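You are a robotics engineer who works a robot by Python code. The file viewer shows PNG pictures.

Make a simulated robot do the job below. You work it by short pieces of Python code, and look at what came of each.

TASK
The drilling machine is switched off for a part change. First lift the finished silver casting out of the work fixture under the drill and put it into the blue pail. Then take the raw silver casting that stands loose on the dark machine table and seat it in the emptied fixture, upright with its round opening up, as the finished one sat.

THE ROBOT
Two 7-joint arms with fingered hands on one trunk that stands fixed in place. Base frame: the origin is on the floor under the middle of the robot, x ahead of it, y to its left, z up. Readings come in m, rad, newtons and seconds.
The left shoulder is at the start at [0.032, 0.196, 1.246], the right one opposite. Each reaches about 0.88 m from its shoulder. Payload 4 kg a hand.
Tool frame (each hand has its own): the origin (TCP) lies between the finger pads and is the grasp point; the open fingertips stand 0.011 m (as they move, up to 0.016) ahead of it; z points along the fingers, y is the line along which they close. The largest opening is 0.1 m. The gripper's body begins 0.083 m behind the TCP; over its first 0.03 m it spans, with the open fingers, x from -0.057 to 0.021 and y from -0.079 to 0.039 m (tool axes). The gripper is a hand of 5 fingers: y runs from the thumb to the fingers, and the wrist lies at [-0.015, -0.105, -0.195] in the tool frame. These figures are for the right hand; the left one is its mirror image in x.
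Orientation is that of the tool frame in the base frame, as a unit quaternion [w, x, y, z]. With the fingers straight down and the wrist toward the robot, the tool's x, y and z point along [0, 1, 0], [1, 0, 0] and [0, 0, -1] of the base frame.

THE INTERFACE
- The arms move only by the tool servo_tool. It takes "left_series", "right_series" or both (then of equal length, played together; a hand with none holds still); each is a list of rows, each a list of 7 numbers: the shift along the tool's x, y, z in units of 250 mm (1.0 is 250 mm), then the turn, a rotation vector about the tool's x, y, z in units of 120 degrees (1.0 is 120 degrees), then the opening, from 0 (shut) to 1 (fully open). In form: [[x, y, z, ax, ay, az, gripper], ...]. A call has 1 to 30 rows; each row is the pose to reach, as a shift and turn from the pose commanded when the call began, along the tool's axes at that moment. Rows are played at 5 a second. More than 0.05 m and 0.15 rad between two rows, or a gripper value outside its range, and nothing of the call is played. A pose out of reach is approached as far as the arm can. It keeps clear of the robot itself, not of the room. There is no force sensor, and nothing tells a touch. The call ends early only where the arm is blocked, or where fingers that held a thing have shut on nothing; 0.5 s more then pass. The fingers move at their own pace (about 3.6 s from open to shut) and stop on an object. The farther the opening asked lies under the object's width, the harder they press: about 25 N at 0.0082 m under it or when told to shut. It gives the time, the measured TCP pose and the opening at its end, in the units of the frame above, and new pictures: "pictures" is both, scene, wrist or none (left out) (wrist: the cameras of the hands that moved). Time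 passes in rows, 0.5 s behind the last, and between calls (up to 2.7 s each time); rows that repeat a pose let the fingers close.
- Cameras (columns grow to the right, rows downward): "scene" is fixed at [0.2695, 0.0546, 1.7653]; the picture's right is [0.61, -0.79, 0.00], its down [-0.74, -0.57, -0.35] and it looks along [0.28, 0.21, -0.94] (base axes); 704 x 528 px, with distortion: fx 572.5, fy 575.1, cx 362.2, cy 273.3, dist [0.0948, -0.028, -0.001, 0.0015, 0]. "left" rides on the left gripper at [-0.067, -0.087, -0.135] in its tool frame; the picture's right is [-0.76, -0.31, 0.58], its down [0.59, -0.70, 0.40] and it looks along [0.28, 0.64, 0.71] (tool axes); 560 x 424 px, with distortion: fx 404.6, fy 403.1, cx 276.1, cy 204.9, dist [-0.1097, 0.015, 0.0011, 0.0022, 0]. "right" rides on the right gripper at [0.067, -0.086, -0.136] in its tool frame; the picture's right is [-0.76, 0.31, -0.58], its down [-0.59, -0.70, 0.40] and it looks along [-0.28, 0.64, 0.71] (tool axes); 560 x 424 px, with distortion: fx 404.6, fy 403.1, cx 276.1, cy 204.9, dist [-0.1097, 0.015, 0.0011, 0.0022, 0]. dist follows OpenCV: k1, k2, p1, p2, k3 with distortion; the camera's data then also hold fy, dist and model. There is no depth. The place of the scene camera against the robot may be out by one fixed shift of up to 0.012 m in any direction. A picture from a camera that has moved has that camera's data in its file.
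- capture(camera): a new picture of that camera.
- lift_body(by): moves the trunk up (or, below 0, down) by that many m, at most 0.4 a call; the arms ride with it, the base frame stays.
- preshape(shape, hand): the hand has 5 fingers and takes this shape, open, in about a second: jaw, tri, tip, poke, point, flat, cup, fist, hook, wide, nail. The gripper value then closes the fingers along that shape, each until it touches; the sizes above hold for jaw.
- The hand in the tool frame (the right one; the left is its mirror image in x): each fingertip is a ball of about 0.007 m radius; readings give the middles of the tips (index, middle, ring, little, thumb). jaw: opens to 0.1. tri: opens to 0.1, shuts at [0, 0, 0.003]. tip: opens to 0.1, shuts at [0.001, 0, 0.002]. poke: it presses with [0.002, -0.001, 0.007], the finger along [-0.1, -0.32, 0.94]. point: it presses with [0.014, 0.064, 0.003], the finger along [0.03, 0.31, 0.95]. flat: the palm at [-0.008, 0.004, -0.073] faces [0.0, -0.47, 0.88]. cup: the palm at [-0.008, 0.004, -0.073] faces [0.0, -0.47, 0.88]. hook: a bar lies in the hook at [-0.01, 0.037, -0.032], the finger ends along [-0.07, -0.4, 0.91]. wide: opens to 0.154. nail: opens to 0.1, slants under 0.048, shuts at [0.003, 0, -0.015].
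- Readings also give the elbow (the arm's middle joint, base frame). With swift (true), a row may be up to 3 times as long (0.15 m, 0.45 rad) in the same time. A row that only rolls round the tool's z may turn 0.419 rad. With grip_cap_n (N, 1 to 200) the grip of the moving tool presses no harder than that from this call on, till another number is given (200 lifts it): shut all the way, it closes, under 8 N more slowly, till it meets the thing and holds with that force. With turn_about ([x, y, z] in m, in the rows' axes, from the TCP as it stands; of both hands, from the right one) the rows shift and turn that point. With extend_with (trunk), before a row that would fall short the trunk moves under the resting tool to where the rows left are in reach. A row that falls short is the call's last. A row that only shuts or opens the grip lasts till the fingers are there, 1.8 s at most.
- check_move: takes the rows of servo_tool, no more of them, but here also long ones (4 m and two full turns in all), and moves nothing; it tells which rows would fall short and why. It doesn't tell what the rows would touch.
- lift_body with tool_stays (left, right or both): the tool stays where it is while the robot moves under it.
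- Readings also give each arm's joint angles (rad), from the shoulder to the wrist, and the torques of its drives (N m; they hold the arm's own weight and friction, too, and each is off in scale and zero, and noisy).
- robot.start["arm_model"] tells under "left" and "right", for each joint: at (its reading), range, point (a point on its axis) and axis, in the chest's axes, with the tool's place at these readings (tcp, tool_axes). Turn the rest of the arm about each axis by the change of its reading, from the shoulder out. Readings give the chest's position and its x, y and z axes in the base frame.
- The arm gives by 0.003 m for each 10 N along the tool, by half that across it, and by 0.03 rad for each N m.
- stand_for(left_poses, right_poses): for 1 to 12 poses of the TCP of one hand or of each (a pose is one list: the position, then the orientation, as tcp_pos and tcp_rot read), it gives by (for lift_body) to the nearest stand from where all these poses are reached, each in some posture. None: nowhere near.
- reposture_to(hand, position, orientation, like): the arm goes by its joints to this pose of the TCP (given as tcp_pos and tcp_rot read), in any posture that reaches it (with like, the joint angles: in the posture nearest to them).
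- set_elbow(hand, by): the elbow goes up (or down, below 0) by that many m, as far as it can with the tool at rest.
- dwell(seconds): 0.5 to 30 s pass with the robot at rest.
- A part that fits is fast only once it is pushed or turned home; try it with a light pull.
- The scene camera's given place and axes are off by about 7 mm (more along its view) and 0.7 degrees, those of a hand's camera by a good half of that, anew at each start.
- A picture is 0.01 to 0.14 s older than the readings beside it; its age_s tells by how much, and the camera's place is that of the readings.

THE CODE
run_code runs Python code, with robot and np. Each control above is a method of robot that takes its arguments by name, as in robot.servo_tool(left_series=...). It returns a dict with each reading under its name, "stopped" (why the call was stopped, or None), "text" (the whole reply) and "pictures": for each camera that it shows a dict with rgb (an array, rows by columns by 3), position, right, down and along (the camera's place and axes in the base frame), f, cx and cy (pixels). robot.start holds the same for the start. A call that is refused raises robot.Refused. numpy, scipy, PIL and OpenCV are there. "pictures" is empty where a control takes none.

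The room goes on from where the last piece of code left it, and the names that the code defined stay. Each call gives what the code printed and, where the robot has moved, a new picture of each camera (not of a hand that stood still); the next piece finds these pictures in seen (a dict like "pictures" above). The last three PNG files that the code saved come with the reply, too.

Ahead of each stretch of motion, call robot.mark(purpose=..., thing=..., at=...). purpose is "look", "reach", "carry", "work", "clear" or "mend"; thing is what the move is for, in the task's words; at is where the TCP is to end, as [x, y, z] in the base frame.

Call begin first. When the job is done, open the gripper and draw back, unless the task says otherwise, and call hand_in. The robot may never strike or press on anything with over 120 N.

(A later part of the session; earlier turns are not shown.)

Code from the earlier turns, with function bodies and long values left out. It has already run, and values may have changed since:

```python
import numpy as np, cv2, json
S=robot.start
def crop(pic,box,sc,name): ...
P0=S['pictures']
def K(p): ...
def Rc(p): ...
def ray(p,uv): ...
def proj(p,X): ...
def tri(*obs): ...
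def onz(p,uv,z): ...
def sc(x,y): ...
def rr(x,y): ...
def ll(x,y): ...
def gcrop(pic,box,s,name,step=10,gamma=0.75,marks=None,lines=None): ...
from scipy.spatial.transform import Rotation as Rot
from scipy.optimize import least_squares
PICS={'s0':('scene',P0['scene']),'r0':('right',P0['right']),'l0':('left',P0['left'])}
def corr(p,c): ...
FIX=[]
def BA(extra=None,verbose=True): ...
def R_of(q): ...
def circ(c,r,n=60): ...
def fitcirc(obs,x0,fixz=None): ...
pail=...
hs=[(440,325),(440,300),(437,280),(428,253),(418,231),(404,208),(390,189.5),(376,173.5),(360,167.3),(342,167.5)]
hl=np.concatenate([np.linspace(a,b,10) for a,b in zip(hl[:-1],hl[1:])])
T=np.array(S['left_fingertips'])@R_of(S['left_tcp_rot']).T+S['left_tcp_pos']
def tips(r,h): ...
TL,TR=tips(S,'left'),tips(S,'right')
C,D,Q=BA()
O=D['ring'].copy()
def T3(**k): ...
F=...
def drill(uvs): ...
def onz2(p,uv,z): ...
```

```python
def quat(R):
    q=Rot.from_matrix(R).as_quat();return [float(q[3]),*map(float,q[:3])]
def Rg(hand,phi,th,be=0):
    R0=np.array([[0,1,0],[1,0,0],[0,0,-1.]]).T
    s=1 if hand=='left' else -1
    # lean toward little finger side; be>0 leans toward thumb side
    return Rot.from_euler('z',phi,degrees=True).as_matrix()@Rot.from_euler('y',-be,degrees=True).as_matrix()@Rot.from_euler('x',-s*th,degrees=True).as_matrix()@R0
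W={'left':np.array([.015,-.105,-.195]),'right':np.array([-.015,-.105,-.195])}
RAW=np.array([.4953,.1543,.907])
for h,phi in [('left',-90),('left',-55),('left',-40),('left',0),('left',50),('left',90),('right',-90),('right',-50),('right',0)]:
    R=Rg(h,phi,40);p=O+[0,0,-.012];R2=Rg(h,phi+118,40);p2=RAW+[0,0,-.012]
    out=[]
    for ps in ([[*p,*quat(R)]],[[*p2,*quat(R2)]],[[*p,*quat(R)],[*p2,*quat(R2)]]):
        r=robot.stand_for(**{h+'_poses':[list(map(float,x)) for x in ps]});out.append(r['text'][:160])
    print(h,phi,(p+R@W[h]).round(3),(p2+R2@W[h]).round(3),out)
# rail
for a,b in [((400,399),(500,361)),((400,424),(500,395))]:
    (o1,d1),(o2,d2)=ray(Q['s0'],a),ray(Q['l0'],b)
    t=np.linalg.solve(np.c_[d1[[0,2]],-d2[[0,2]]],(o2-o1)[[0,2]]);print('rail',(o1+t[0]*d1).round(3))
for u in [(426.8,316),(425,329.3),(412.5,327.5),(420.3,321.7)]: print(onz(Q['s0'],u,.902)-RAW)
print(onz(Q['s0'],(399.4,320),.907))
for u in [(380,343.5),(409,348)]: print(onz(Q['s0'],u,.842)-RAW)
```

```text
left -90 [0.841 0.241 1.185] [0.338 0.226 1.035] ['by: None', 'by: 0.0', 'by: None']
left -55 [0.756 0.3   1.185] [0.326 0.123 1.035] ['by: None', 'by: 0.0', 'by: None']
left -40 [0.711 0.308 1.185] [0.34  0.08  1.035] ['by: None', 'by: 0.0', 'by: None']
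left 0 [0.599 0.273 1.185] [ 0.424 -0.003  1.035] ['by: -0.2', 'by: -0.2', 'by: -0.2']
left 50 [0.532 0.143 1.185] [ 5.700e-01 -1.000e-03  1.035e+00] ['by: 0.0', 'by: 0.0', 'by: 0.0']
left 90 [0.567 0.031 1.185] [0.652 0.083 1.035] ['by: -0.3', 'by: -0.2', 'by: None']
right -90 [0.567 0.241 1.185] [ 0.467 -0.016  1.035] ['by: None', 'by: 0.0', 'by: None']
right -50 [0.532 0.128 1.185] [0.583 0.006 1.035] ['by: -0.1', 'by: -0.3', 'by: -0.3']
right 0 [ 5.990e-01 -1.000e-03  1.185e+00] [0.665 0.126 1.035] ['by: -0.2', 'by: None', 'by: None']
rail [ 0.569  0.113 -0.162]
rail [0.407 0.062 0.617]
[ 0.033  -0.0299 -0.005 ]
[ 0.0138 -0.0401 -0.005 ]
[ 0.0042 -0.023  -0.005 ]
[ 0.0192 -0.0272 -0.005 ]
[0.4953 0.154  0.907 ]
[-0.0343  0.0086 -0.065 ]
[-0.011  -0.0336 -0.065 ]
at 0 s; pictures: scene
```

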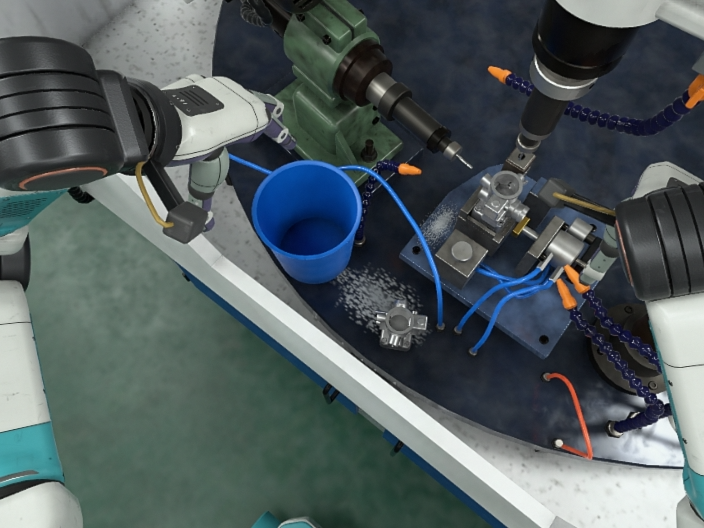

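```python
AM=S['arm_model']
def fk(h,q,rd=None):
    rd=rd or S;m=AM[h];R=np.eye(3);t=np.zeros(3);pts=[]
    for i in range(7):
        a=np.array(m['axis'][i]);a=a/np.linalg.norm(a);p=np.array(m['point'][i]);pts.append(R@p+t)
        Ri=Rot.from_rotvec(a*(q[i]-m['at'][i])).as_matrix();t=R@(p-Ri@p)+t;R=R@Ri
    Rch=np.array(rd['chest axes']).T;pc=np.array(rd['chest position'])
    return Rch@(R@m['tcp']+t)+pc,Rch@R@np.array(m['tool_axes']).T,np.array(pts)@Rch.T+pc
print(fk('left',S['left_joint angles'])[:2])
def ik(h,p,R,q0,w=.002,rd=None):
    lo,hi=np.array(AM[h]['range']).T;q0=np.clip(q0,lo+1e-3,hi-1e-3)
    def res(q):
        P,Rr,_=fk(h,q,rd);return np.r_[P-p,.3*Rot.from_matrix(Rr@R.T).as_rotvec(),w*(q-q0)]
    o=least_squares(res,q0,bounds=(lo,hi),max_nfev=60);return o.x,np.linalg.norm(o.fun[:6])
from scipy.spatial.transform import Slerp
def interp(a,b,n):
    s=Slerp([0,1],Rot.from_matrix([a[1],b[1]]));return [(a[0]+(b[0]-a[0])*t,s(t).as_matrix()) for t in np.linspace(0,1,n+1)[1:]]
st=(np.array(S['left_tcp_pos']),R_of(S['left_tcp_rot']))
way=[('pre',O+[-.06,.03,.06],Rg('left',15,30)),('fix',O+[-.011,0,-.012],Rg('left',15,30)),('out',O+[-.12,0.02,.025],Rg('left',15,30)),
('abovepail',np.array([.53,.35,1.08]),Rg('left',15,10)),('pail',np.array([.53,.35,.915]),Rg('left',15,5)),('abovepail',np.array([.53,.35,1.04]),Rg('left',15,5)),
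('aboveraw',RAW+[0,0,.1],Rg('left',134,30)),('raw',RAW+[.007,-.008,-.012],Rg('left',134,30)),('up',RAW+[0,0,.18],Rg('left',134,30)),('out',O+[-.12,0.0,.025],Rg('left',15,30)),('fix',O+[-.011,0,-.012],Rg('left',15,30))]
q=np.array(S['left_joint angles']);cur=st
for n,p,R in way:
    em=0
    for P,Rr in interp(cur,(p,R),6): q,e=ik('left',P,Rr,q);em=max(em,e)
    cur=(p,R);print(n,q.round(2),round(em,4),fk('left',q)[2][[3,5]].round(3).tolist(), robot.stand_for(left_poses=[[*map(float,p),*quat(R)]])['text'])
```

```text
(array([0.41676789, 0.31118076, 1.27884   ]), array([[-9.47673753e-04,  9.99921856e-01, -2.80035018e-03],
       [ 1.00000023e+00,  9.39966997e-04, -1.53469947e-04],
       [-2.19618955e-04, -2.80025528e-03, -9.99921655e-01]]))
pre [ 1.04  0.65 -0.6   1.68  0.87 -1.39  1.05] 0.0 [[0.284, 0.391, 1.114], [0.514, 0.245, 1.279]] by: 0.0
fix [ 1.01  0.52 -0.68  1.46  0.76 -1.21  0.99] 0.0 [[0.299, 0.351, 1.092], [0.563, 0.215, 1.207]] by: 0.0
out [ 0.88  0.75 -0.58  1.94  0.83 -1.39  1.19] 0.0 [[0.244, 0.417, 1.088], [0.454, 0.235, 1.244]] by: 0.0
abovepail [ 0.78  1.16 -0.47  1.95  1.02 -1.4   0.85] 0.0 [[0.152, 0.505, 1.154], [0.416, 0.37, 1.269]] by: 0.0
pail [ 0.52  1.09 -0.61  1.87  0.71 -1.13  0.92] 0.0 [[0.134, 0.493, 1.103], [0.42, 0.354, 1.108]] by: 0.0
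abovepail [ 0.74  1.14 -0.53  1.96  0.91 -1.4   0.86] 0.0 [[0.153, 0.501, 1.141], [0.42, 0.354, 1.233]] by: 0.0
aboveraw [ 1.93 -0.06 -2.57  1.    2.1  -1.76  3.  ] 0.124 [[0.364, 0.16, 1.329], [0.609, 0.013, 1.189]] by: 0.0
raw [ 1.24 -0.36 -2.57  0.03  1.78 -1.89  3.  ] 0.125 [[0.316, 0.058, 1.108], [0.602, -0.045, 1.015]] by: -0.1
up [ 1.57 -0.34 -2.57  0.03  1.84 -2.01  2.78] 0.1503 [[0.349, 0.066, 1.206], [0.652, -0.029, 1.21]] by: 0.0
out [ 1.67  0.09 -1.89  0.03  2.27 -1.27  0.21] 0.2342 [[0.376, 0.199, 1.257], [0.69, 0.247, 1.283]] by: 0.0
fix [ 1.58  0.07 -1.8   0.03  2.2  -0.99  0.21] 0.1827 [[0.376, 0.192, 1.227], [0.691, 0.234, 1.222]] by: 0.0
at 0 s; pictures: scene
```

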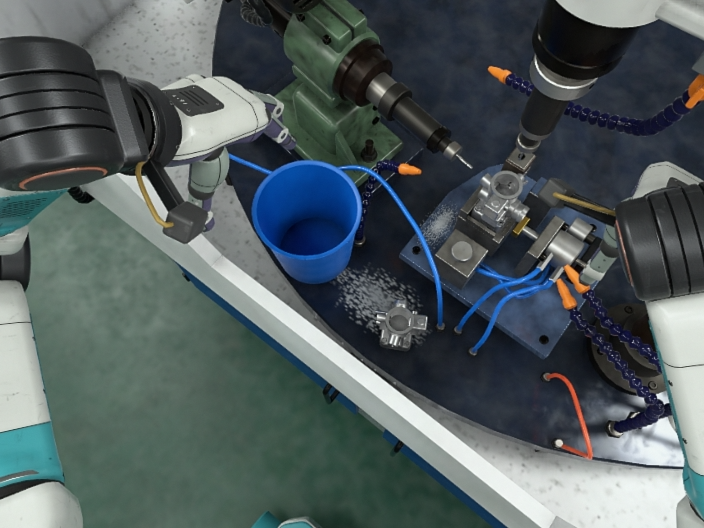

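```python
import time
rng=np.random.default_rng(0)
def rodr(a,t):
    Kx=np.array([[0,-a[2],a[1]],[a[2],0,-a[0]],[-a[1],a[0],0]]);return np.eye(3)+np.sin(t)*Kx+(1-np.cos(t))*Kx@Kx
MM={h:dict(ax=np.array(m['axis'])/np.linalg.norm(m['axis'],axis=1)[:,None],pt=np.array(m['point']),at=np.array(m['at']),tcp=np.array(m['tcp']),Rt=Rot.from_matrix(np.array(m['tool_axes']).T).as_matrix(),rg=np.array(m['range'])) for h,m in AM.items()}
def fk2(h,q,rd=None):
    rd=rd or S;m=MM[h];R=np.array(rd['chest axes']).T;t=np.array(rd['chest position']);P=np.zeros((7,3));A=np.zeros((7,3))
    for i in range(7):
        p=m['pt'][i];P[i]=R@p+t;A[i]=R@m['ax'][i];Ri=rodr(m['ax'][i],q[i]-m['at'][i]);t=R@(p-Ri@p)+t;R=R@Ri
    return R@m['tcp']+t,R@m['Rt'],P,A
def ik2(h,p,R,q0,rd=None,it=80):
    lo,hi=MM[h]['rg'].T;q=np.clip(q0,lo,hi);mid=(lo+hi)/2;hf=(hi-lo)/2
    for k in range(it):
        x,Rr,P,A=fk2(h,q,rd);e=np.r_[p-x,.3*cv2.Rodrigues(R@Rr.T)[0][:,0]]
        J=np.r_[np.cross(A,x-P).T,.3*A.T];Jp=J.T@np.linalg.inv(J@J.T+1e-4*np.eye(6))
        dq=Jp@e
        if k<it-8: dq+=(np.eye(7)-Jp@J)@(-.15*((q-mid)/hf)**7)
        dq*=min(1,.3/(np.abs(dq).max()+1e-9));q=np.clip(q+dq,lo,hi)
    return q,np.linalg.norm(e)
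t0=time.time()
for h,pos,nm,phis in [('left',RAW,'raw',range(40,200,15)),('left',O,'fix',range(-50,100,15)),('right',RAW,'raw',range(-60,130,20)),('right',O,'fix',range(-100,30,20))]:
    for phi in phis:
        R=Rg(h,phi,30);sol=[]
        lo,hi=MM[h]['rg'].T
        for k in range(10):
            q0=np.array([1,.3,-.8,1.4,.8,-1.2,rng.uniform(-3,3)]) if k<4 else rng.uniform(lo,hi)*.8
            q,e=ik2(h,pos+[0,0,-.012],R,q0)
            if e<.002 and not any(np.abs(q-s)[4:].max()<1 for s in sol): sol.append(q)
        print(h,nm,phi,[s.round(1).tolist() for s in sol])
print(time.time()-t0)
```

```text
left raw 40 [[0.3, 0.7, -0.6, 2.2, 0.1, -1.4, 1.7]]
left raw 55 [[0.2, 0.4, -0.5, 2.1, -0.2, -1.6, 1.7], [1.5, 0.7, -2.1, 2.1, -2.7, 1.5, -0.3]]
left raw 70 [[1.8, 0.4, -2.5, 2.1, 0.8, -1.4, -2.9], [0.4, 0.4, -0.7, 2.1, -0.3, -1.8, 2.0]]
left raw 85 [[0.3, 0.1, -0.5, 2.0, -0.6, -1.9, 1.9], [1.6, 0.5, -2.2, 2.0, -2.3, 1.7, 0.2], [0.1, -0.2, -0.3, 2.0, 2.3, 1.7, -1.5]]
left raw 100 [[0.2, -0.2, -0.3, 1.8, -1.0, -1.8, 1.8], [1.7, 0.3, -2.3, 1.8, 1.2, -1.7, -2.7]]
left raw 115 [[0.3, -0.3, -0.2, 1.7, -1.2, -1.9, 2.0], [1.6, 0.3, -2.2, 1.7, -1.8, 1.7, 0.5], [0.3, -0.3, -0.2, 1.7, 2.0, 1.9, -1.1]]
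left raw 130 [[1.6, 0.2, -2.2, 1.5, 1.5, -1.8, -2.5], [1.6, 0.2, -2.2, 1.5, -1.6, 1.8, 0.6]]
left raw 145 [[1.6, 0.2, -2.2, 1.3, 1.7, -1.8, -2.4]]
left raw 160 [[1.6, 0.2, -2.1, 1.2, 1.8, -1.8, -2.4], [1.6, 0.1, -2.2, 1.2, -1.3, 1.8, 0.8]]
left raw 175 []
left raw 190 [[1.5, 0.1, -2.0, 0.8, 2.0, -1.9, -2.1], [1.5, 0.1, -2.1, 0.8, -1.1, 1.9, 1.0]]
left fix -50 []
left fix -35 [[1.4, 0.2, -0.5, 0.5, 1.3, -1.4, -0.5]]
left fix -20 [[1.3, 0.5, -0.8, 0.9, 1.5, -1.2, 0.0], [1.8, 0.5, -2.2, 0.9, -0.3, 0.7, 2.8], [1.1, 0.1, 0.0, 0.9, -2.4, 1.5, 3.0]]
left fix -5 [[1.2, 0.6, -0.9, 1.2, 1.3, -1.0, 0.5], [1.5, 0.7, -1.5, 1.2, -1.5, 0.8, -2.6]]
left fix 10 [[0.9, 0.2, -0.2, 1.4, 0.5, -1.4, 0.5], [1.4, 0.7, -1.3, 1.4, -2.0, 0.9, -2.1]]
left fix 25 [[1.3, 0.6, -1.1, 1.5, 0.8, -1.1, 1.4], [1.6, 0.7, -1.6, 1.5, -2.2, 0.9, -1.5]]
left fix 40 [[1.3, 0.6, -1.1, 1.5, 0.6, -1.3, 1.7], [0.8, -0.3, 0.2, 1.5, 2.8, 1.4, -2.5]]
left fix 55 [[1.3, 0.5, -1.2, 1.5, 0.5, -1.5, 2.0], [1.7, 0.5, -1.8, 1.5, -2.3, 1.3, -0.9]]
left fix 70 [[1.1, 0.2, -0.8, 1.4, 0.0, -1.7, 1.9], [0.9, -0.3, -0.0, 1.4, 2.4, 1.6, -1.8], [1.7, 0.4, -1.9, 1.4, -2.2, 1.4, -0.6]]
left fix 85 [[1.0, -0.2, -0.3, 1.2, -0.6, -1.7, 1.7], [1.8, 0.3, -1.9, 1.2, -2.1, 1.5, -0.5]]
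right raw -60 [[0.6, -0.3, -1.0, 1.5, -0.5, -1.8, 2.1], [0.4, -0.4, -0.8, 1.5, 2.4, 1.7, -1.2]]
right raw -40 [[0.5, -0.1, -1.0, 1.6, -0.4, -1.6, 1.8]]
right raw -20 [[0.8, 0.1, -1.2, 1.7, 0.0, -1.4, 1.8]]
right raw 0 [[0.8, 0.2, -1.2, 1.7, 0.3, -1.2, 1.5], [1.1, 0.3, -1.6, 1.7, -2.7, 1.0, -1.3]]
right raw 20 [[0.6, 0.1, -0.8, 1.7, 0.5, -1.1, 0.7]]
right raw 40 [[1.0, 0.3, -1.2, 1.5, 1.2, -0.8, 0.5], [1.8, 0.1, -2.4, 1.5, -2.2, -0.1, -1.5]]
right raw 60 [[1.0, 0.1, -1.1, 1.2, 1.4, -1.1, -0.1], [1.6, 0.1, -2.2, 1.2, -0.4, 0.5, 2.6]]
right raw 80 [[1.1, -0.0, -1.1, 0.8, 1.7, -1.3, -0.6], [1.4, 0.0, -1.9, 0.8, -0.6, 1.0, 2.4], [1.0, -0.1, -0.9, 0.8, -1.7, 1.4, 2.5]]
right raw 100 []
right raw 120 []
right fix -100 []
right fix -80 []
right fix -60 [[1.4, -0.3, -1.2, 0.7, 0.3, -1.5, 2.1]]
right fix -40 [[1.4, -0.1, -1.3, 1.0, 0.5, -1.3, 2.0], [1.7, -0.1, -1.8, 1.0, -2.2, 1.2, -1.0]]
right fix -20 [[1.4, 0.0, -1.2, 1.1, 0.6, -1.1, 1.6], [1.6, 0.1, -1.7, 1.1, -2.2, 1.0, -1.3]]
right fix 0 [[1.2, -0.1, -0.8, 1.0, 0.6, -1.1, 0.9], [1.6, 0.1, -1.7, 1.0, -1.8, 0.7, -1.9]]
right fix 20 [[1.3, -0.1, -0.7, 0.7, 1.0, -1.1, 0.3], [1.4, 0.0, -1.2, 0.7, -1.7, 0.9, -2.8]]
4.612707138061523
at 0 s; pictures: none, as the robot has not moved
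```

```python
def ik3(h,p,R,q0,j3,rd=None,it=60):
    lo,hi=MM[h]['rg'].T;q=np.clip(np.array(q0,float),lo,hi);q[2]=j3;idx=[0,1,3,4,5,6]
    for k in range(it):
        x,Rr,P,A=fk2(h,q,rd);e=np.r_[p-x,.3*cv2.Rodrigues(R@Rr.T)[0][:,0]]
        if np.linalg.norm(e)<2e-4:break
        J=np.r_[np.cross(A,x-P).T,.3*A.T][:,idx];dq=J.T@np.linalg.solve(J@J.T+1e-4*np.eye(6),e)
        dq*=min(1,.3/(np.abs(dq).max()+1e-9));q[idx]+=dq;q=np.clip(q,lo,hi)
    return q,np.linalg.norm(e)
def jpath(qa,qb,rd=None,n=15):
    X=np.array([fk2('left',qa+(qb-qa)*t,rd)[0] for t in np.linspace(0,1,n)]);d=X[-1]-X[0]
    t=np.clip((X-X[0])@d/(d@d+1e-9),0,1);dev=np.linalg.norm(X-X[0]-t[:,None]*d,axis=1).max()
    return X,dev,min(X[0,2],X[-1,2])-X[:,2].min()
qs=np.array(S['left_joint angles'])
for j3 in (-.6,-1.2,-1.8,-2.3):
    qb,e=ik3('left',np.array([.58,.17,1.13]),Rg('left',15,30),[1.4,.7,-1.3,1.4,-2,.9,-2.1],j3)
    X,dev,sk=jpath(qs,qb);print('start',j3,qb.round(1),round(e,3),round(dev,2),round(sk,2),X[7].round(2))
for phA in (-20,15,50):
  for jA in (-.6,-1.2,-1.8,-2.3):
    qa,ea=ik3('left',np.array([.52,.36,1.04]),Rg('left',phA,5),[.74,1.14,-.53,1.96,.91,-1.4,.86],jA)
    if ea>.002: continue
    for pB,phB in (([.46,.17,1.02],134),([.45,.25,1.04],70)):
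      for jB in (-1.8,-2.4):
        qb,eb=ik3('left',np.array(pB),Rg('left',phB,30),[1.6,.2,-2.2,1.5,-1.6,1.8,.3],jB)
        if eb>.002: continue
        X,dev,sk=jpath(qa,qb);print(phA,qa.round(1),phB,qb.round(1),round(dev,2),round(sk,2),X[7].round(2),X[:,0].max().round(2))
```

```text
start -0.6 [ 1.   0.8 -0.6  1.9 -2.2  1.4 -1.9] 0.0 0.31 0.0 [0.53 0.25 1.56]
start -1.2 [ 1.4  1.  -1.2  1.9 -2.   1.1 -1.7] 0.0 0.31 0.0 [0.56 0.25 1.55]
start -1.8 [ 1.9  1.  -1.8  1.9 -1.9  0.9 -1.6] 0.0 0.32 0.0 [0.57 0.23 1.53]
start -2.3 [ 2.3  0.9 -2.3  1.9 -1.9  0.6 -1.5] 0.0 0.33 0.0 [0.59 0.19 1.52]
-20 [ 0.8  1.3 -0.6  1.8  1.4 -1.1  0.1] 134 [ 2.1  0.2 -2.4  1.8 -1.2  1.6  0.6] 0.32 0.05 [ 0.56 -0.07  1.17] 0.67
-20 [ 0.8  1.3 -0.6  1.8  1.4 -1.1  0.1] 70 [ 1.7  1.1 -1.8  2.5 -2.4  1.8 -0.4] 0.26 0.04 [0.51 0.08 1.22] 0.63
-20 [ 0.8  1.3 -0.6  1.8  1.4 -1.1  0.1] 70 [ 2.2  0.9 -2.4  2.5 -2.3  1.5 -0.2] 0.27 0.04 [0.52 0.04 1.2 ] 0.64
-20 [ 1.3  1.4 -1.2  1.8  1.5 -1.   0.1] 134 [ 2.1  0.2 -2.4  1.8 -1.2  1.6  0.6] 0.26 0.05 [ 0.56 -0.04  1.14] 0.66
-20 [ 1.3  1.4 -1.2  1.8  1.5 -1.   0.1] 70 [ 1.7  1.1 -1.8  2.5 -2.4  1.8 -0.4] 0.22 0.05 [0.5  0.09 1.18] 0.62
-20 [ 1.3  1.4 -1.2  1.8  1.5 -1.   0.1] 70 [ 2.2  0.9 -2.4  2.5 -2.3  1.5 -0.2] 0.23 0.05 [0.51 0.07 1.16] 0.62
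-20 [ 1.8  1.4 -1.8  1.8  1.6 -0.9  0.1] 134 [ 2.1  0.2 -2.4  1.8 -1.2  1.6  0.6] 0.22 0.04 [0.56 0.   1.13] 0.65
-20 [ 1.8  1.4 -1.8  1.8  1.6 -0.9  0.1] 70 [ 1.7  1.1 -1.8  2.5 -2.4  1.8 -0.4] 0.2 0.05 [0.48 0.09 1.15] 0.62
-20 [ 1.8  1.4 -1.8  1.8  1.6 -0.9  0.1] 70 [ 2.2  0.9 -2.4  2.5 -2.3  1.5 -0.2] 0.2 0.05 [0.5  0.09 1.14] 0.61
-20 [ 2.2  1.3 -2.3  1.8  1.7 -0.7  0.1] 134 [ 2.1  0.2 -2.4  1.8 -1.2  1.6  0.6] 0.21 0.03 [0.56 0.05 1.12] 0.65
-20 [ 2.2  1.3 -2.3  1.8  1.7 -0.7  0.1] 70 [ 1.7  1.1 -1.8  2.5 -2.4  1.8 -0.4] 0.18 0.05 [0.47 0.09 1.13] 0.61
-20 [ 2.2  1.3 -2.3  1.8  1.7 -0.7  0.1] 70 [ 2.2  0.9 -2.4  2.5 -2.3  1.5 -0.2] 0.17 0.05 [0.49 0.11 1.12] 0.6
15 [ 0.8  1.2 -0.6  2.   1.  -1.3  0.9] 134 [ 2.1  0.2 -2.4  1.8 -1.2  1.6  0.6] 0.32 0.06 [ 0.53 -0.1   1.16] 0.64
15 [ 0.8  1.2 -0.6  2.   1.  -1.3  0.9] 70 [ 1.7  1.1 -1.8  2.5 -2.4  1.8 -0.4] 0.26 0.03 [0.49 0.06 1.21] 0.62
15 [ 0.8  1.2 -0.6  2.   1.  -1.3  0.9] 70 [ 2.2  0.9 -2.4  2.5 -2.3  1.5 -0.2] 0.28 0.04 [0.49 0.02 1.2 ] 0.62
15 [ 1.3  1.3 -1.2  2.   1.  -1.2  1. ] 134 [ 2.1  0.2 -2.4  1.8 -1.2  1.6  0.6] 0.26 0.05 [ 0.52 -0.06  1.12] 0.63
15 [ 1.3  1.3 -1.2  2.   1.  -1.2  1. ] 70 [ 1.7  1.1 -1.8  2.5 -2.4  1.8 -0.4] 0.22 0.04 [0.48 0.07 1.17] 0.6
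15 [ 1.3  1.3 -1.2  2.   1.  -1.2  1. ] 70 [ 2.2  0.9 -2.4  2.5 -2.3  1.5 -0.2] 0.24 0.04 [0.48 0.05 1.15] 0.6
15 [ 1.8  1.3 -1.8  2.   1.1 -1.1  1.1] 134 [ 2.1  0.2 -2.4  1.8 -1.2  1.6  0.6] 0.21 0.04 [ 0.53 -0.01  1.1 ] 0.62
15 [ 1.8  1.3 -1.8  2.   1.1 -1.1  1.1] 70 [ 1.7  1.1 -1.8  2.5 -2.4  1.8 -0.4] 0.2 0.04 [0.47 0.08 1.14] 0.59
15 [ 1.8  1.3 -1.8  2.   1.1 -1.1  1.1] 70 [ 2.2  0.9 -2.4  2.5 -2.3  1.5 -0.2] 0.2 0.04 [0.48 0.07 1.13] 0.59
15 [ 2.2  1.3 -2.3  2.   1.1 -0.9  1.1] 134 [ 2.1  0.2 -2.4  1.8 -1.2  1.6  0.6] 0.17 0.03 [0.53 0.04 1.08] 0.61
15 [ 2.2  1.3 -2.3  2.   1.1 -0.9  1.1] 70 [ 1.7  1.1 -1.8  2.5 -2.4  1.8 -0.4] 0.18 0.05 [0.45 0.08 1.11] 0.58
15 [ 2.2  1.3 -2.3  2.   1.1 -0.9  1.1] 70 [ 2.2  0.9 -2.4  2.5 -2.3  1.5 -0.2] 0.17 0.05 [0.46 0.1  1.1 ] 0.58
50 [ 0.8  1.  -0.6  2.   0.6 -1.8  1.4] 134 [ 2.1  0.2 -2.4  1.8 -1.2  1.6  0.6] 0.36 0.06 [ 0.54 -0.14  1.18] 0.66
50 [ 0.8  1.  -0.6  2.   0.6 -1.8  1.4] 70 [ 1.7  1.1 -1.8  2.5 -2.4  1.8 -0.4] 0.31 0.02 [0.51 0.03 1.26] 0.63
50 [ 0.8  1.  -0.6  2.   0.6 -1.8  1.4] 70 [ 2.2  0.9 -2.4  2.5 -2.3  1.5 -0.2] 0.34 0.03 [ 0.5  -0.01  1.25] 0.63
50 [ 1.3  1.2 -1.2  2.   0.8 -1.6  1.6] 134 [ 2.1  0.2 -2.4  1.8 -1.2  1.6  0.6] 0.29 0.06 [ 0.54 -0.08  1.12] 0.64
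50 [ 1.3  1.2 -1.2  2.   0.8 -1.6  1.6] 70 [ 1.7  1.1 -1.8  2.5 -2.4  1.8 -0.4] 0.26 0.03 [0.5  0.05 1.19] 0.62
50 [ 1.3  1.2 -1.2  2.   0.8 -1.6  1.6] 70 [ 2.2  0.9 -2.4  2.5 -2.3  1.5 -0.2] 0.27 0.04 [0.5  0.02 1.18] 0.62
50 [ 1.8  1.2 -1.8  2.   0.9 -1.5  1.8] 134 [ 2.1  0.2 -2.4  1.8 -1.2  1.6  0.6] 0.23 0.05 [ 0.54 -0.03  1.09] 0.63
50 [ 1.8  1.2 -1.8  2.   0.9 -1.5  1.8] 70 [ 1.7  1.1 -1.8  2.5 -2.4  1.8 -0.4] 0.23 0.04 [0.49 0.05 1.15] 0.61
50 [ 1.8  1.2 -1.8  2.   0.9 -1.5  1.8] 70 [ 2.2  0.9 -2.4  2.5 -2.3  1.5 -0.2] 0.23 0.04 [0.49 0.05 1.14] 0.61
50 [ 2.2  1.1 -2.3  2.   1.  -1.3  1.9] 134 [ 2.1  0.2 -2.4  1.8 -1.2  1.6  0.6] 0.18 0.04 [0.54 0.02 1.07] 0.62
50 [ 2.2  1.1 -2.3  2.   1.  -1.3  1.9] 70 [ 1.7  1.1 -1.8  2.5 -2.4  1.8 -0.4] 0.21 0.04 [0.46 0.05 1.11] 0.59
50 [ 2.2  1.1 -2.3  2.   1.  -1.3  1.9] 70 [ 2.2  0.9 -2.4  2.5 -2.3  1.5 -0.2] 0.19 0.04 [0.48 0.07 1.1 ] 0.59
at 0 s; pictures: none, as the robot has not moved
```

```python
def rdz(dz): return {'chest axes':S['chest axes'],'chest position':np.array(S['chest position'])+[0,0,dz]}
lo,hi=MM['left']['rg'].T
for dz in (0,.08,.14,.2):
  for phi in (124,134):
    for th,be in ((30,0),(30,-10),(25,0),(38,0),(30,10)):
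        best=None
        for j3 in np.arange(-1.6,.9,.15):
            q,e=ik3('left',RAW+[.007,-.008,-.012],Rg('left',phi,th,be),[.4,-.2,j3,1.5,-1,-1.8,2.3],j3,rdz(dz),30)
            m=min((q-lo).min(),(hi-q).min())
            if e<.001 and (best is None or m>best[0]): best=(m,q)
        print(dz,phi,th,be,None if best is None else (round(best[0],2),best[1].round(2).tolist(),fk2('left',best[1],rdz(dz))[2][3].round(2)))
```

```text
0 124 30 0 None
0 124 30 -10 None
0 124 25 0 None
0 124 38 0 (np.float64(0.05), [0.35, -0.35, -0.25, 1.56, -1.22, -1.93, 2.28], array([0.16, 0.07, 0.95]))
0 124 30 10 None
0 134 30 0 None
0 134 30 -10 None
0 134 25 0 None
0 134 38 0 None
0 134 30 10 None
0.08 124 30 0 (np.float64(0.08), [0.38, -0.28, -0.25, 1.37, -1.0, -1.92, 2.41], array([0.17, 0.1 , 1.03]))
0.08 124 30 -10 (np.float64(0.12), [0.32, -0.24, -0.25, 1.52, -0.85, -1.89, 2.44], array([0.15, 0.11, 1.01]))
0.08 124 25 0 (np.float64(0.03), [0.39, -0.37, -0.1, 1.35, -1.09, -1.88, 2.29], array([0.17, 0.07, 1.04]))
0.08 124 38 0 (np.float64(0.09), [0.32, -0.31, -0.25, 1.37, -1.12, -1.83, 2.5], array([0.15, 0.09, 1.02]))
0.08 124 30 10 (np.float64(0.04), [0.44, -0.3, -0.25, 1.19, -1.11, -1.96, 2.39], array([0.19, 0.09, 1.04]))
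0.08 134 30 0 (np.float64(0.03), [0.45, -0.37, -0.1, 1.24, -1.1, -1.94, 2.52], array([0.19, 0.07, 1.04]))
0.08 134 30 -10 (np.float64(0.04), [0.37, -0.36, -0.1, 1.41, -1.0, -1.88, 2.52], array([0.16, 0.07, 1.03]))
0.08 134 25 0 (np.float64(0.01), [0.48, -0.35, -0.1, 1.23, -1.01, -2.0, 2.47], array([0.2 , 0.08, 1.05]))
0.08 134 38 0 (np.float64(0.05), [0.42, -0.3, -0.25, 1.23, -1.05, -1.96, 2.66], array([0.18, 0.09, 1.03]))
0.08 134 30 10 (np.float64(0.0), [0.54, -0.37, -0.1, 1.03, -1.17, -2.01, 2.53], array([0.21, 0.07, 1.06]))
0.14 124 30 0 (np.float64(0.15), [0.38, -0.25, -0.25, 1.18, -0.93, -1.81, 2.56], array([0.17, 0.1 , 1.08]))
0.14 124 30 -10 (np.float64(0.19), [0.31, -0.21, -0.25, 1.35, -0.8, -1.76, 2.57], array([0.15, 0.12, 1.07]))
0.14 124 25 0 (np.float64(0.14), [0.42, -0.24, -0.25, 1.17, -0.85, -1.86, 2.51], array([0.18, 0.11, 1.09]))
0.14 124 38 0 (np.float64(0.18), [0.37, -0.19, -0.4, 1.18, -0.89, -1.82, 2.73], array([0.17, 0.12, 1.08]))
0.14 124 30 10 (np.float64(0.11), [0.47, -0.29, -0.25, 0.97, -1.03, -1.87, 2.58], array([0.19, 0.09, 1.1 ]))
0.14 134 30 0 (np.float64(0.1), [0.48, -0.25, -0.25, 1.04, -0.84, -1.91, 2.74], array([0.2, 0.1, 1.1]))
0.14 134 30 -10 (np.float64(0.16), [0.39, -0.22, -0.25, 1.24, -0.76, -1.85, 2.75], array([0.17, 0.11, 1.08]))
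0.14 134 25 0 (np.float64(0.09), [0.49, -0.32, -0.1, 1.04, -0.93, -1.88, 2.63], array([0.2 , 0.09, 1.11]))
0.14 134 38 0 (np.float64(0.12), [0.45, -0.28, -0.25, 1.02, -0.97, -1.85, 2.84], array([0.19, 0.09, 1.1 ]))
0.14 134 30 10 (np.float64(0.06), [0.59, -0.34, -0.1, 0.76, -1.05, -1.9, 2.74], array([0.23, 0.08, 1.13]))
0.2 124 30 0 (np.float64(0.21), [0.45, -0.17, -0.4, 0.92, -0.71, -1.74, 2.79], array([0.19, 0.12, 1.15]))
0.2 124 30 -10 (np.float64(0.21), [0.36, -0.11, -0.4, 1.14, -0.61, -1.68, 2.79], array([0.17, 0.15, 1.13]))
0.2 124 25 0 (np.float64(0.24), [0.48, -0.16, -0.4, 0.92, -0.63, -1.77, 2.73], array([0.2 , 0.13, 1.15]))
0.2 124 38 0 (np.float64(0.13), [0.4, -0.27, -0.25, 0.9, -1.0, -1.62, 2.85], array([0.17, 0.1 , 1.15]))
0.2 124 30 10 (np.float64(0.16), [0.59, -0.25, -0.4, 0.6, -0.78, -1.75, 2.84], array([0.23, 0.1 , 1.18]))
0.2 134 30 0 (np.float64(0.09), [0.54, -0.31, -0.1, 0.73, -0.93, -1.7, 2.88], array([0.22, 0.09, 1.17]))
0.2 134 30 -10 (np.float64(0.12), [0.42, -0.21, -0.25, 1.01, -0.71, -1.7, 2.89], array([0.18, 0.12, 1.15]))
0.2 134 25 0 (np.float64(0.15), [0.57, -0.23, -0.25, 0.74, -0.69, -1.77, 2.86], array([0.23, 0.11, 1.17]))
0.2 134 38 0 (np.float64(0.01), [0.53, -0.38, 0.05, 0.68, -1.2, -1.61, 2.99], array([0.21, 0.07, 1.18]))
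0.2 134 30 10 None
at 0 s; pictures: none, as the robot has not moved
```

```python
def rows_from(base,poses,g):
    p0,R0=base;out=[]
    for i,(p,R) in enumerate(poses):
        gi=g[i] if hasattr(g,'__len__') else g
        out.append([*map(float,R0.T@(p-p0)/.25),*map(float,Rot.from_matrix(R0.T@R).as_rotvec()/np.radians(120)),float(gi)])
    return out
for phi in (74,85,95,105,120,134):
    ps=[(w[1],w[2]) for w in way[:6]]+[(np.array([.48,.25,1.04]),Rg('left',60,20)),(RAW+[0,0,.07],Rg('left',phi,30)),(RAW+[.007,-.008,-.012],Rg('left',phi,30))]
    r=robot.check_move(left_series=rows_from(st,ps,1));print(phi,r['text'])
for phi,th,be in [(-50,30,10),(-50,30,20),(-45,35,15),(-55,30,15)]:
    ps=[(O+[-.08,0.02,.05],Rg('left',phi,th,be)),(O+[0,0,-.012],Rg('left',phi,th,be))]
    r=robot.check_move(left_series=rows_from(st,ps,1));print(phi,th,be,r['text'])
```

```text
74 every row is in reach
left fingertips at the last pose, as now bent (base frame): [[0.522, 0.196, 0.899], [0.51, 0.202, 0.887], [0.495, 0.207, 0.882], [0.471, 0.209, 0.893], [0.487, 0.089, 0.894]]
85 left hand would fall short: row 8 (row 8: joint 6, 7 at its end (1 is at the shoulder); short by 0.009 m and 0.035 rad; another posture of the arm reaches the last pose; with extend_with the robot looks for a place from which the rows are in reach)
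left fingertips at the last pose, as now bent (base frame): [[0.512, 0.199, 0.899], [0.499, 0.202, 0.887], [0.483, 0.205, 0.882], [0.459, 0.202, 0.893], [0.498, 0.087, 0.894]]
95 left hand would fall short: row 8, 9 (row 8: joint 6, 7 at its end (1 is at the shoulder); short by 0.032 m and 0.175 rad; another posture of the arm reaches the last pose; with extend_with the robot looks for a place from which the rows are in reach)
left fingertips at the last pose, as now bent (base frame): [[0.502, 0.2, 0.899], [0.489, 0.201, 0.887], [0.473, 0.201, 0.882], [0.45, 0.194, 0.893], [0.508, 0.087, 0.894]]
105 left hand would fall short: row 8, 9 (row 8: joint 6, 7 at its end (1 is at the shoulder); short by 0.047 m and 0.332 rad; another posture of the arm reaches the last pose; with extend_with the robot looks for a place from which the rows are in reach)
left fingertips at the last pose, as now bent (base frame): [[0.493, 0.199, 0.899], [0.48, 0.198, 0.887], [0.464, 0.195, 0.882], [0.442, 0.184, 0.893], [0.518, 0.089, 0.894]]
120 left hand would fall short: row 8, 9 (row 8: joint 6, 7 at its end (1 is at the shoulder); short by 0.062 m and 0.576 rad; the last pose is in reach with the trunk moved by -0.1 m; with extend_with the robot looks for a place from which the rows are in reach)
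left fingertips at the last pose, as now bent (base frame): [[0.479, 0.195, 0.899], [0.467, 0.191, 0.887], [0.452, 0.183, 0.882], [0.434, 0.167, 0.893], [0.532, 0.095, 0.894]]
134 left hand would fall short: row 8, 9 (row 8: joint 6, 7 at its end (1 is at the shoulder); short by 0.07 m and 0.803 rad; another posture of the arm reaches the last pose; with extend_with the robot looks for a place from which the rows are in reach)
left fingertips at the last pose, as now bent (base frame): [[0.467, 0.188, 0.899], [0.457, 0.181, 0.887], [0.444, 0.17, 0.882], [0.431, 0.15, 0.893], [0.543, 0.104, 0.894]]
-50 30 10 left hand would fall short: row 2 (row 2: the arm is stretched; short by 0.027 m and 0.0 rad; the last pose is in reach with the trunk moved by -0.15 m; with extend_with the robot looks for a place from which the rows are in reach)
left fingertips at the last pose, as now bent (base frame): [[0.734, 0.09, 1.059], [0.746, 0.095, 1.048], [0.76, 0.104, 1.043], [0.774, 0.125, 1.053], [0.666, 0.177, 1.034]]
-50 30 20 left hand would fall short: row 2 (row 2: the arm is stretched; short by 0.015 m and 0.0 rad; the last pose is in reach with the trunk moved by -0.05 m; with extend_with the robot looks for a place from which the rows are in reach)
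left fingertips at the last pose, as now bent (base frame): [[0.732, 0.092, 1.069], [0.745, 0.096, 1.058], [0.76, 0.104, 1.054], [0.772, 0.126, 1.062], [0.668, 0.174, 1.024]]
-45 35 15 left hand would fall short: row 2 (row 2: the arm is stretched; short by 0.018 m and 0.0 rad; the last pose is in reach with the trunk moved by -0.1 m; with extend_with the robot looks for a place from which the rows are in reach)
left fingertips at the last pose, as now bent (base frame): [[0.736, 0.094, 1.065], [0.748, 0.098, 1.052], [0.762, 0.108, 1.046], [0.774, 0.13, 1.053], [0.663, 0.172, 1.029]]
-55 30 15 left hand would fall short: row 2 (row 2: the arm is stretched; short by 0.041 m and 0.0 rad; the last pose is in reach with the trunk moved by -0.2 m; with extend_with the robot looks for a place from which the rows are in reach)
left fingertips at the last pose, as now bent (base frame): [[0.729, 0.088, 1.064], [0.742, 0.092, 1.053], [0.757, 0.099, 1.048], [0.772, 0.119, 1.057], [0.67, 0.179, 1.029]]
at 0 s; pictures: scene
```

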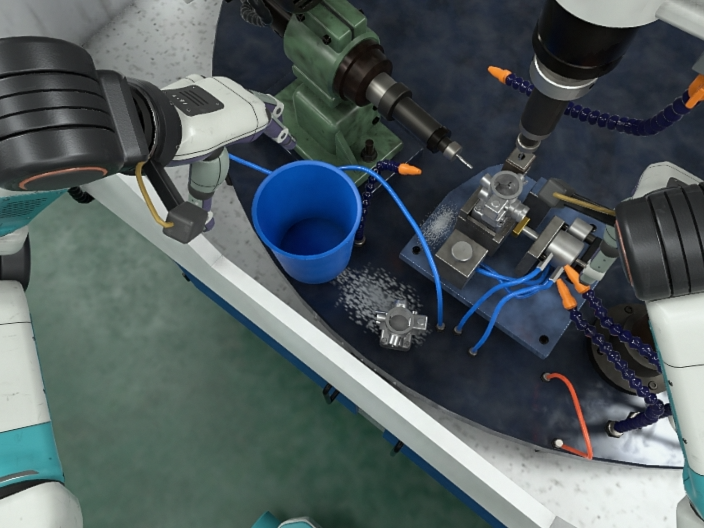

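```python
robot.mark(purpose="reach",thing="finished silver casting",at=[0.692,0.139,1.045])
r=robot.preshape(shape='tri',hand='left');print(r['text'])
```

```text
t: 0.9
left_tcp_pos: [0.4171, 0.3121, 1.2791]
left_tcp_rot: [-0.001, 0.706, 0.708, 0.0]
left_width: 0.0998
left_shape: tri
left_fingertips: [[-0.0082, 0.0551, 0.0007], [0.0089, 0.0569, 0.0043], [0.024, -0.0147, -0.0357], [0.0353, -0.014, -0.0409], [0.0, -0.0584, 0.0032]]
left_joint angles: [1.349, 1.098, -0.414, 2.091, 1.381, -2.011, 0.726]
left_joint torques: [12.31, 2.83, 5.66, -0.74, -0.56, 0.58, -0.02]
left_elbow: [0.2027, 0.4931, 1.2276]
right_tcp_pos: [0.6251, -0.0047, 1.2171]
right_tcp_rot: [0.001, 0.706, 0.708, 0.0]
right_width: 0.1
right_shape: jaw
right_fingertips: [[0.0059, 0.055, -0.0005], [-0.0113, 0.0579, 0.0034], [-0.0279, 0.0566, 0.0008], [-0.043, 0.0523, -0.0206], [0.0003, -0.0583, 0.0035]]
right_joint angles: [1.52, 0.197, -0.904, 1.401, 0.754, -1.812, 0.845]
right_joint torques: [20.7, 0.1, 6.54, 2.24, -0.59, 0.79, 0.09]
right_elbow: [0.373, -0.2423, 1.2339]
trunk travel left (down, up): [-0.443, 0.303]
chest position: [0.0122, -0.0002, 1.2455]
chest axes: [[0.9992, 0.0003, -0.0392], [-0.0003, 1.0, -0.0001], [0.0392, 0.0001, 0.9992]]
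at 1 s; pictures: scene
```

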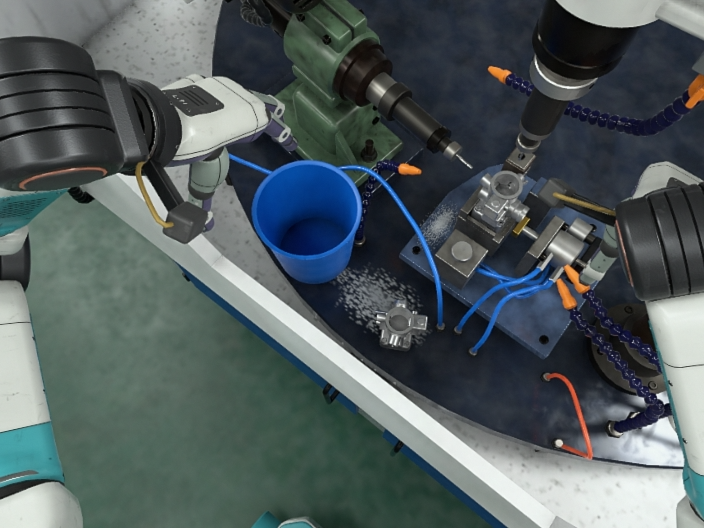

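```python
from scipy.ndimage import gaussian_filter1d
CMD={'left':(np.array(r['left_tcp_pos']),R_of(r['left_tcp_rot']))};G={'left':1.0}
def plan(wps,h='left',v=.035,w=.11,blend=.06,nmin=3):
    # wps: (pos,R,g[,slow]); v,w: peak step per row; rounded corners, eased ends
    P=[CMD[h][0]]+[np.array(x[0],float) for x in wps];Rs=[CMD[h][1]]+[x[1] for x in wps];gs=[G[h]]+[x[2] for x in wps]
    d=[max(np.linalg.norm(P[i+1]-P[i])/v,Rot.from_matrix(Rs[i].T@Rs[i+1]).magnitude()/w,1e-3)*(wps[i][3] if len(wps[i])>3 else 1) for i in range(len(wps))]
    s=np.r_[0,np.cumsum(d)];L=s[-1];u=np.linspace(0,L,400)
    Pd=np.array([np.interp(u,s,[p[k] for p in P]) for k in range(3)]).T
    Qd=Slerp(s,Rot.from_matrix(Rs))(np.clip(u,0,L)).as_quat()
    for i in range(1,len(Qd)):
        if Qd[i]@Qd[i-1]<0: Qd[i]*=-1
    A=np.c_[Pd,Qd,np.interp(u,s,gs)]
    if len(wps)>1:
        E=np.r_[2*A[0]-A[:0:-1],A,2*A[-1]-A[-2::-1]];A=gaussian_filter1d(E,400*blend,axis=0)[399:799]
    n=max(nmin,int(np.ceil(L+2)));vel=np.minimum(1,np.minimum(np.arange(1,n+1),np.arange(n,0,-1))/3);t=np.cumsum(vel)/vel.sum()*L
    B=np.array([np.interp(t,u,A[:,k]) for k in range(8)]).T
    return [(b[:3],Rot.from_quat(b[3:7]).as_matrix()) for b in B],np.clip(B[:,7],0,1)
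LOG=[]
def play(poses,gs,h='left',pictures='both',**kw):
    rows=rows_from(CMD[h],poses,gs)
    c=robot.check_move(**{h+'_series':rows})['text']
    if not c.startswith('every row'): print('NOT PLAYED',c);return None
    r=robot.servo_tool(**{h+'_series':rows},pictures=pictures,**kw);LOG.append(r)
    CMD[h]=poses[-1];G[h]=float(gs[-1])
    Rm=R_of(r[h+'_tcp_rot'])
    print('t',r['t'],'rows',len(rows),'stopped',r['stopped'],'pos',r[h+'_tcp_pos'],'err',(r[h+'_tcp_pos']-CMD[h][0]).round(4),np.degrees(Rot.from_matrix(Rm@CMD[h][1].T).as_rotvec()).round(2),'w',r[h+'_width'])
    print(' q',r[h+'_joint angles'],'tau',r[h+'_joint torques'],'\n tips',r[h+'_fingertips'])
    if r['stopped']: print(r['text'])
    return r
def go(wps,h='left',v=.035,w=.11,blend=.06,nmin=3,**kw):
    return play(*plan(wps,h,v,w,blend,nmin),h=h,**kw)
RF=Rg('left',15,33);av=np.array([np.cos(np.radians(15)),np.sin(np.radians(15)),0]);bv=np.array([-av[1],av[0],0])
GOFF=-.012*av+.008*bv+[0,0,-.010]
pg=O+GOFF;pre=pg-.07*RF[:,2];print(pg,pre)
robot.mark(purpose="reach",thing="finished silver casting",at=pg.round(3).tolist())
r1=go([(pre+[-.03,.035,.045],RF,.86),(pre,RF,.86,1.5)],v=.03)
PICS['l1']=('left',r1['pictures']['left']);PICS['s1']=('scene',r1['pictures']['scene']);PICS['r1']=('right',robot.capture(camera='right')['pictures']['right'])
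Q={k:corr(p,C[c]) for k,(c,p) in PICS.items()}
gcrop(Q['r1'],(0,0,200,260),4,'a.png',marks=proj(Q['r1'],tips(r1,'left')))
gcrop(Q['s1'],(400,80,560,260),6,'b.png',marks=proj(Q['s1'],tips(r1,'left')))
gcrop(Q['l1'],(0,0,560,424),2.2,'c.png',step=50,marks=proj(Q['l1'],np.r_[tips(r1,'left'),[D[k] for k in ('ring','hole','boss','pl_a','pl_b','pl_c','pl_d','nestc','blk1','brass')]]))
```

```text
[0.69015425 0.14046388 1.0472206 ] [0.68028685 0.17728955 1.10592753]
t 5.2 rows 15 stopped None pos [0.6798, 0.1763, 1.1097] err [-0.0005 -0.001   0.0038] [-0.08  0.08 -0.11] w 0.0866
 q [1.126, 0.691, -0.737, 1.525, 0.967, -1.204, 1.025] tau [18.65, 3.55, 7.83, 3.28, -0.33, 0.98, -0.08] 
 tips [[-0.0095, 0.0505, 0.0014], [0.0088, 0.0504, 0.0038], [0.024, -0.017, -0.0419], [0.0341, -0.0167, -0.0495], [0.0003, -0.0503, 0.0025]]
at 5 s; pictures: scene, left, a.png, b.png, c.png
```

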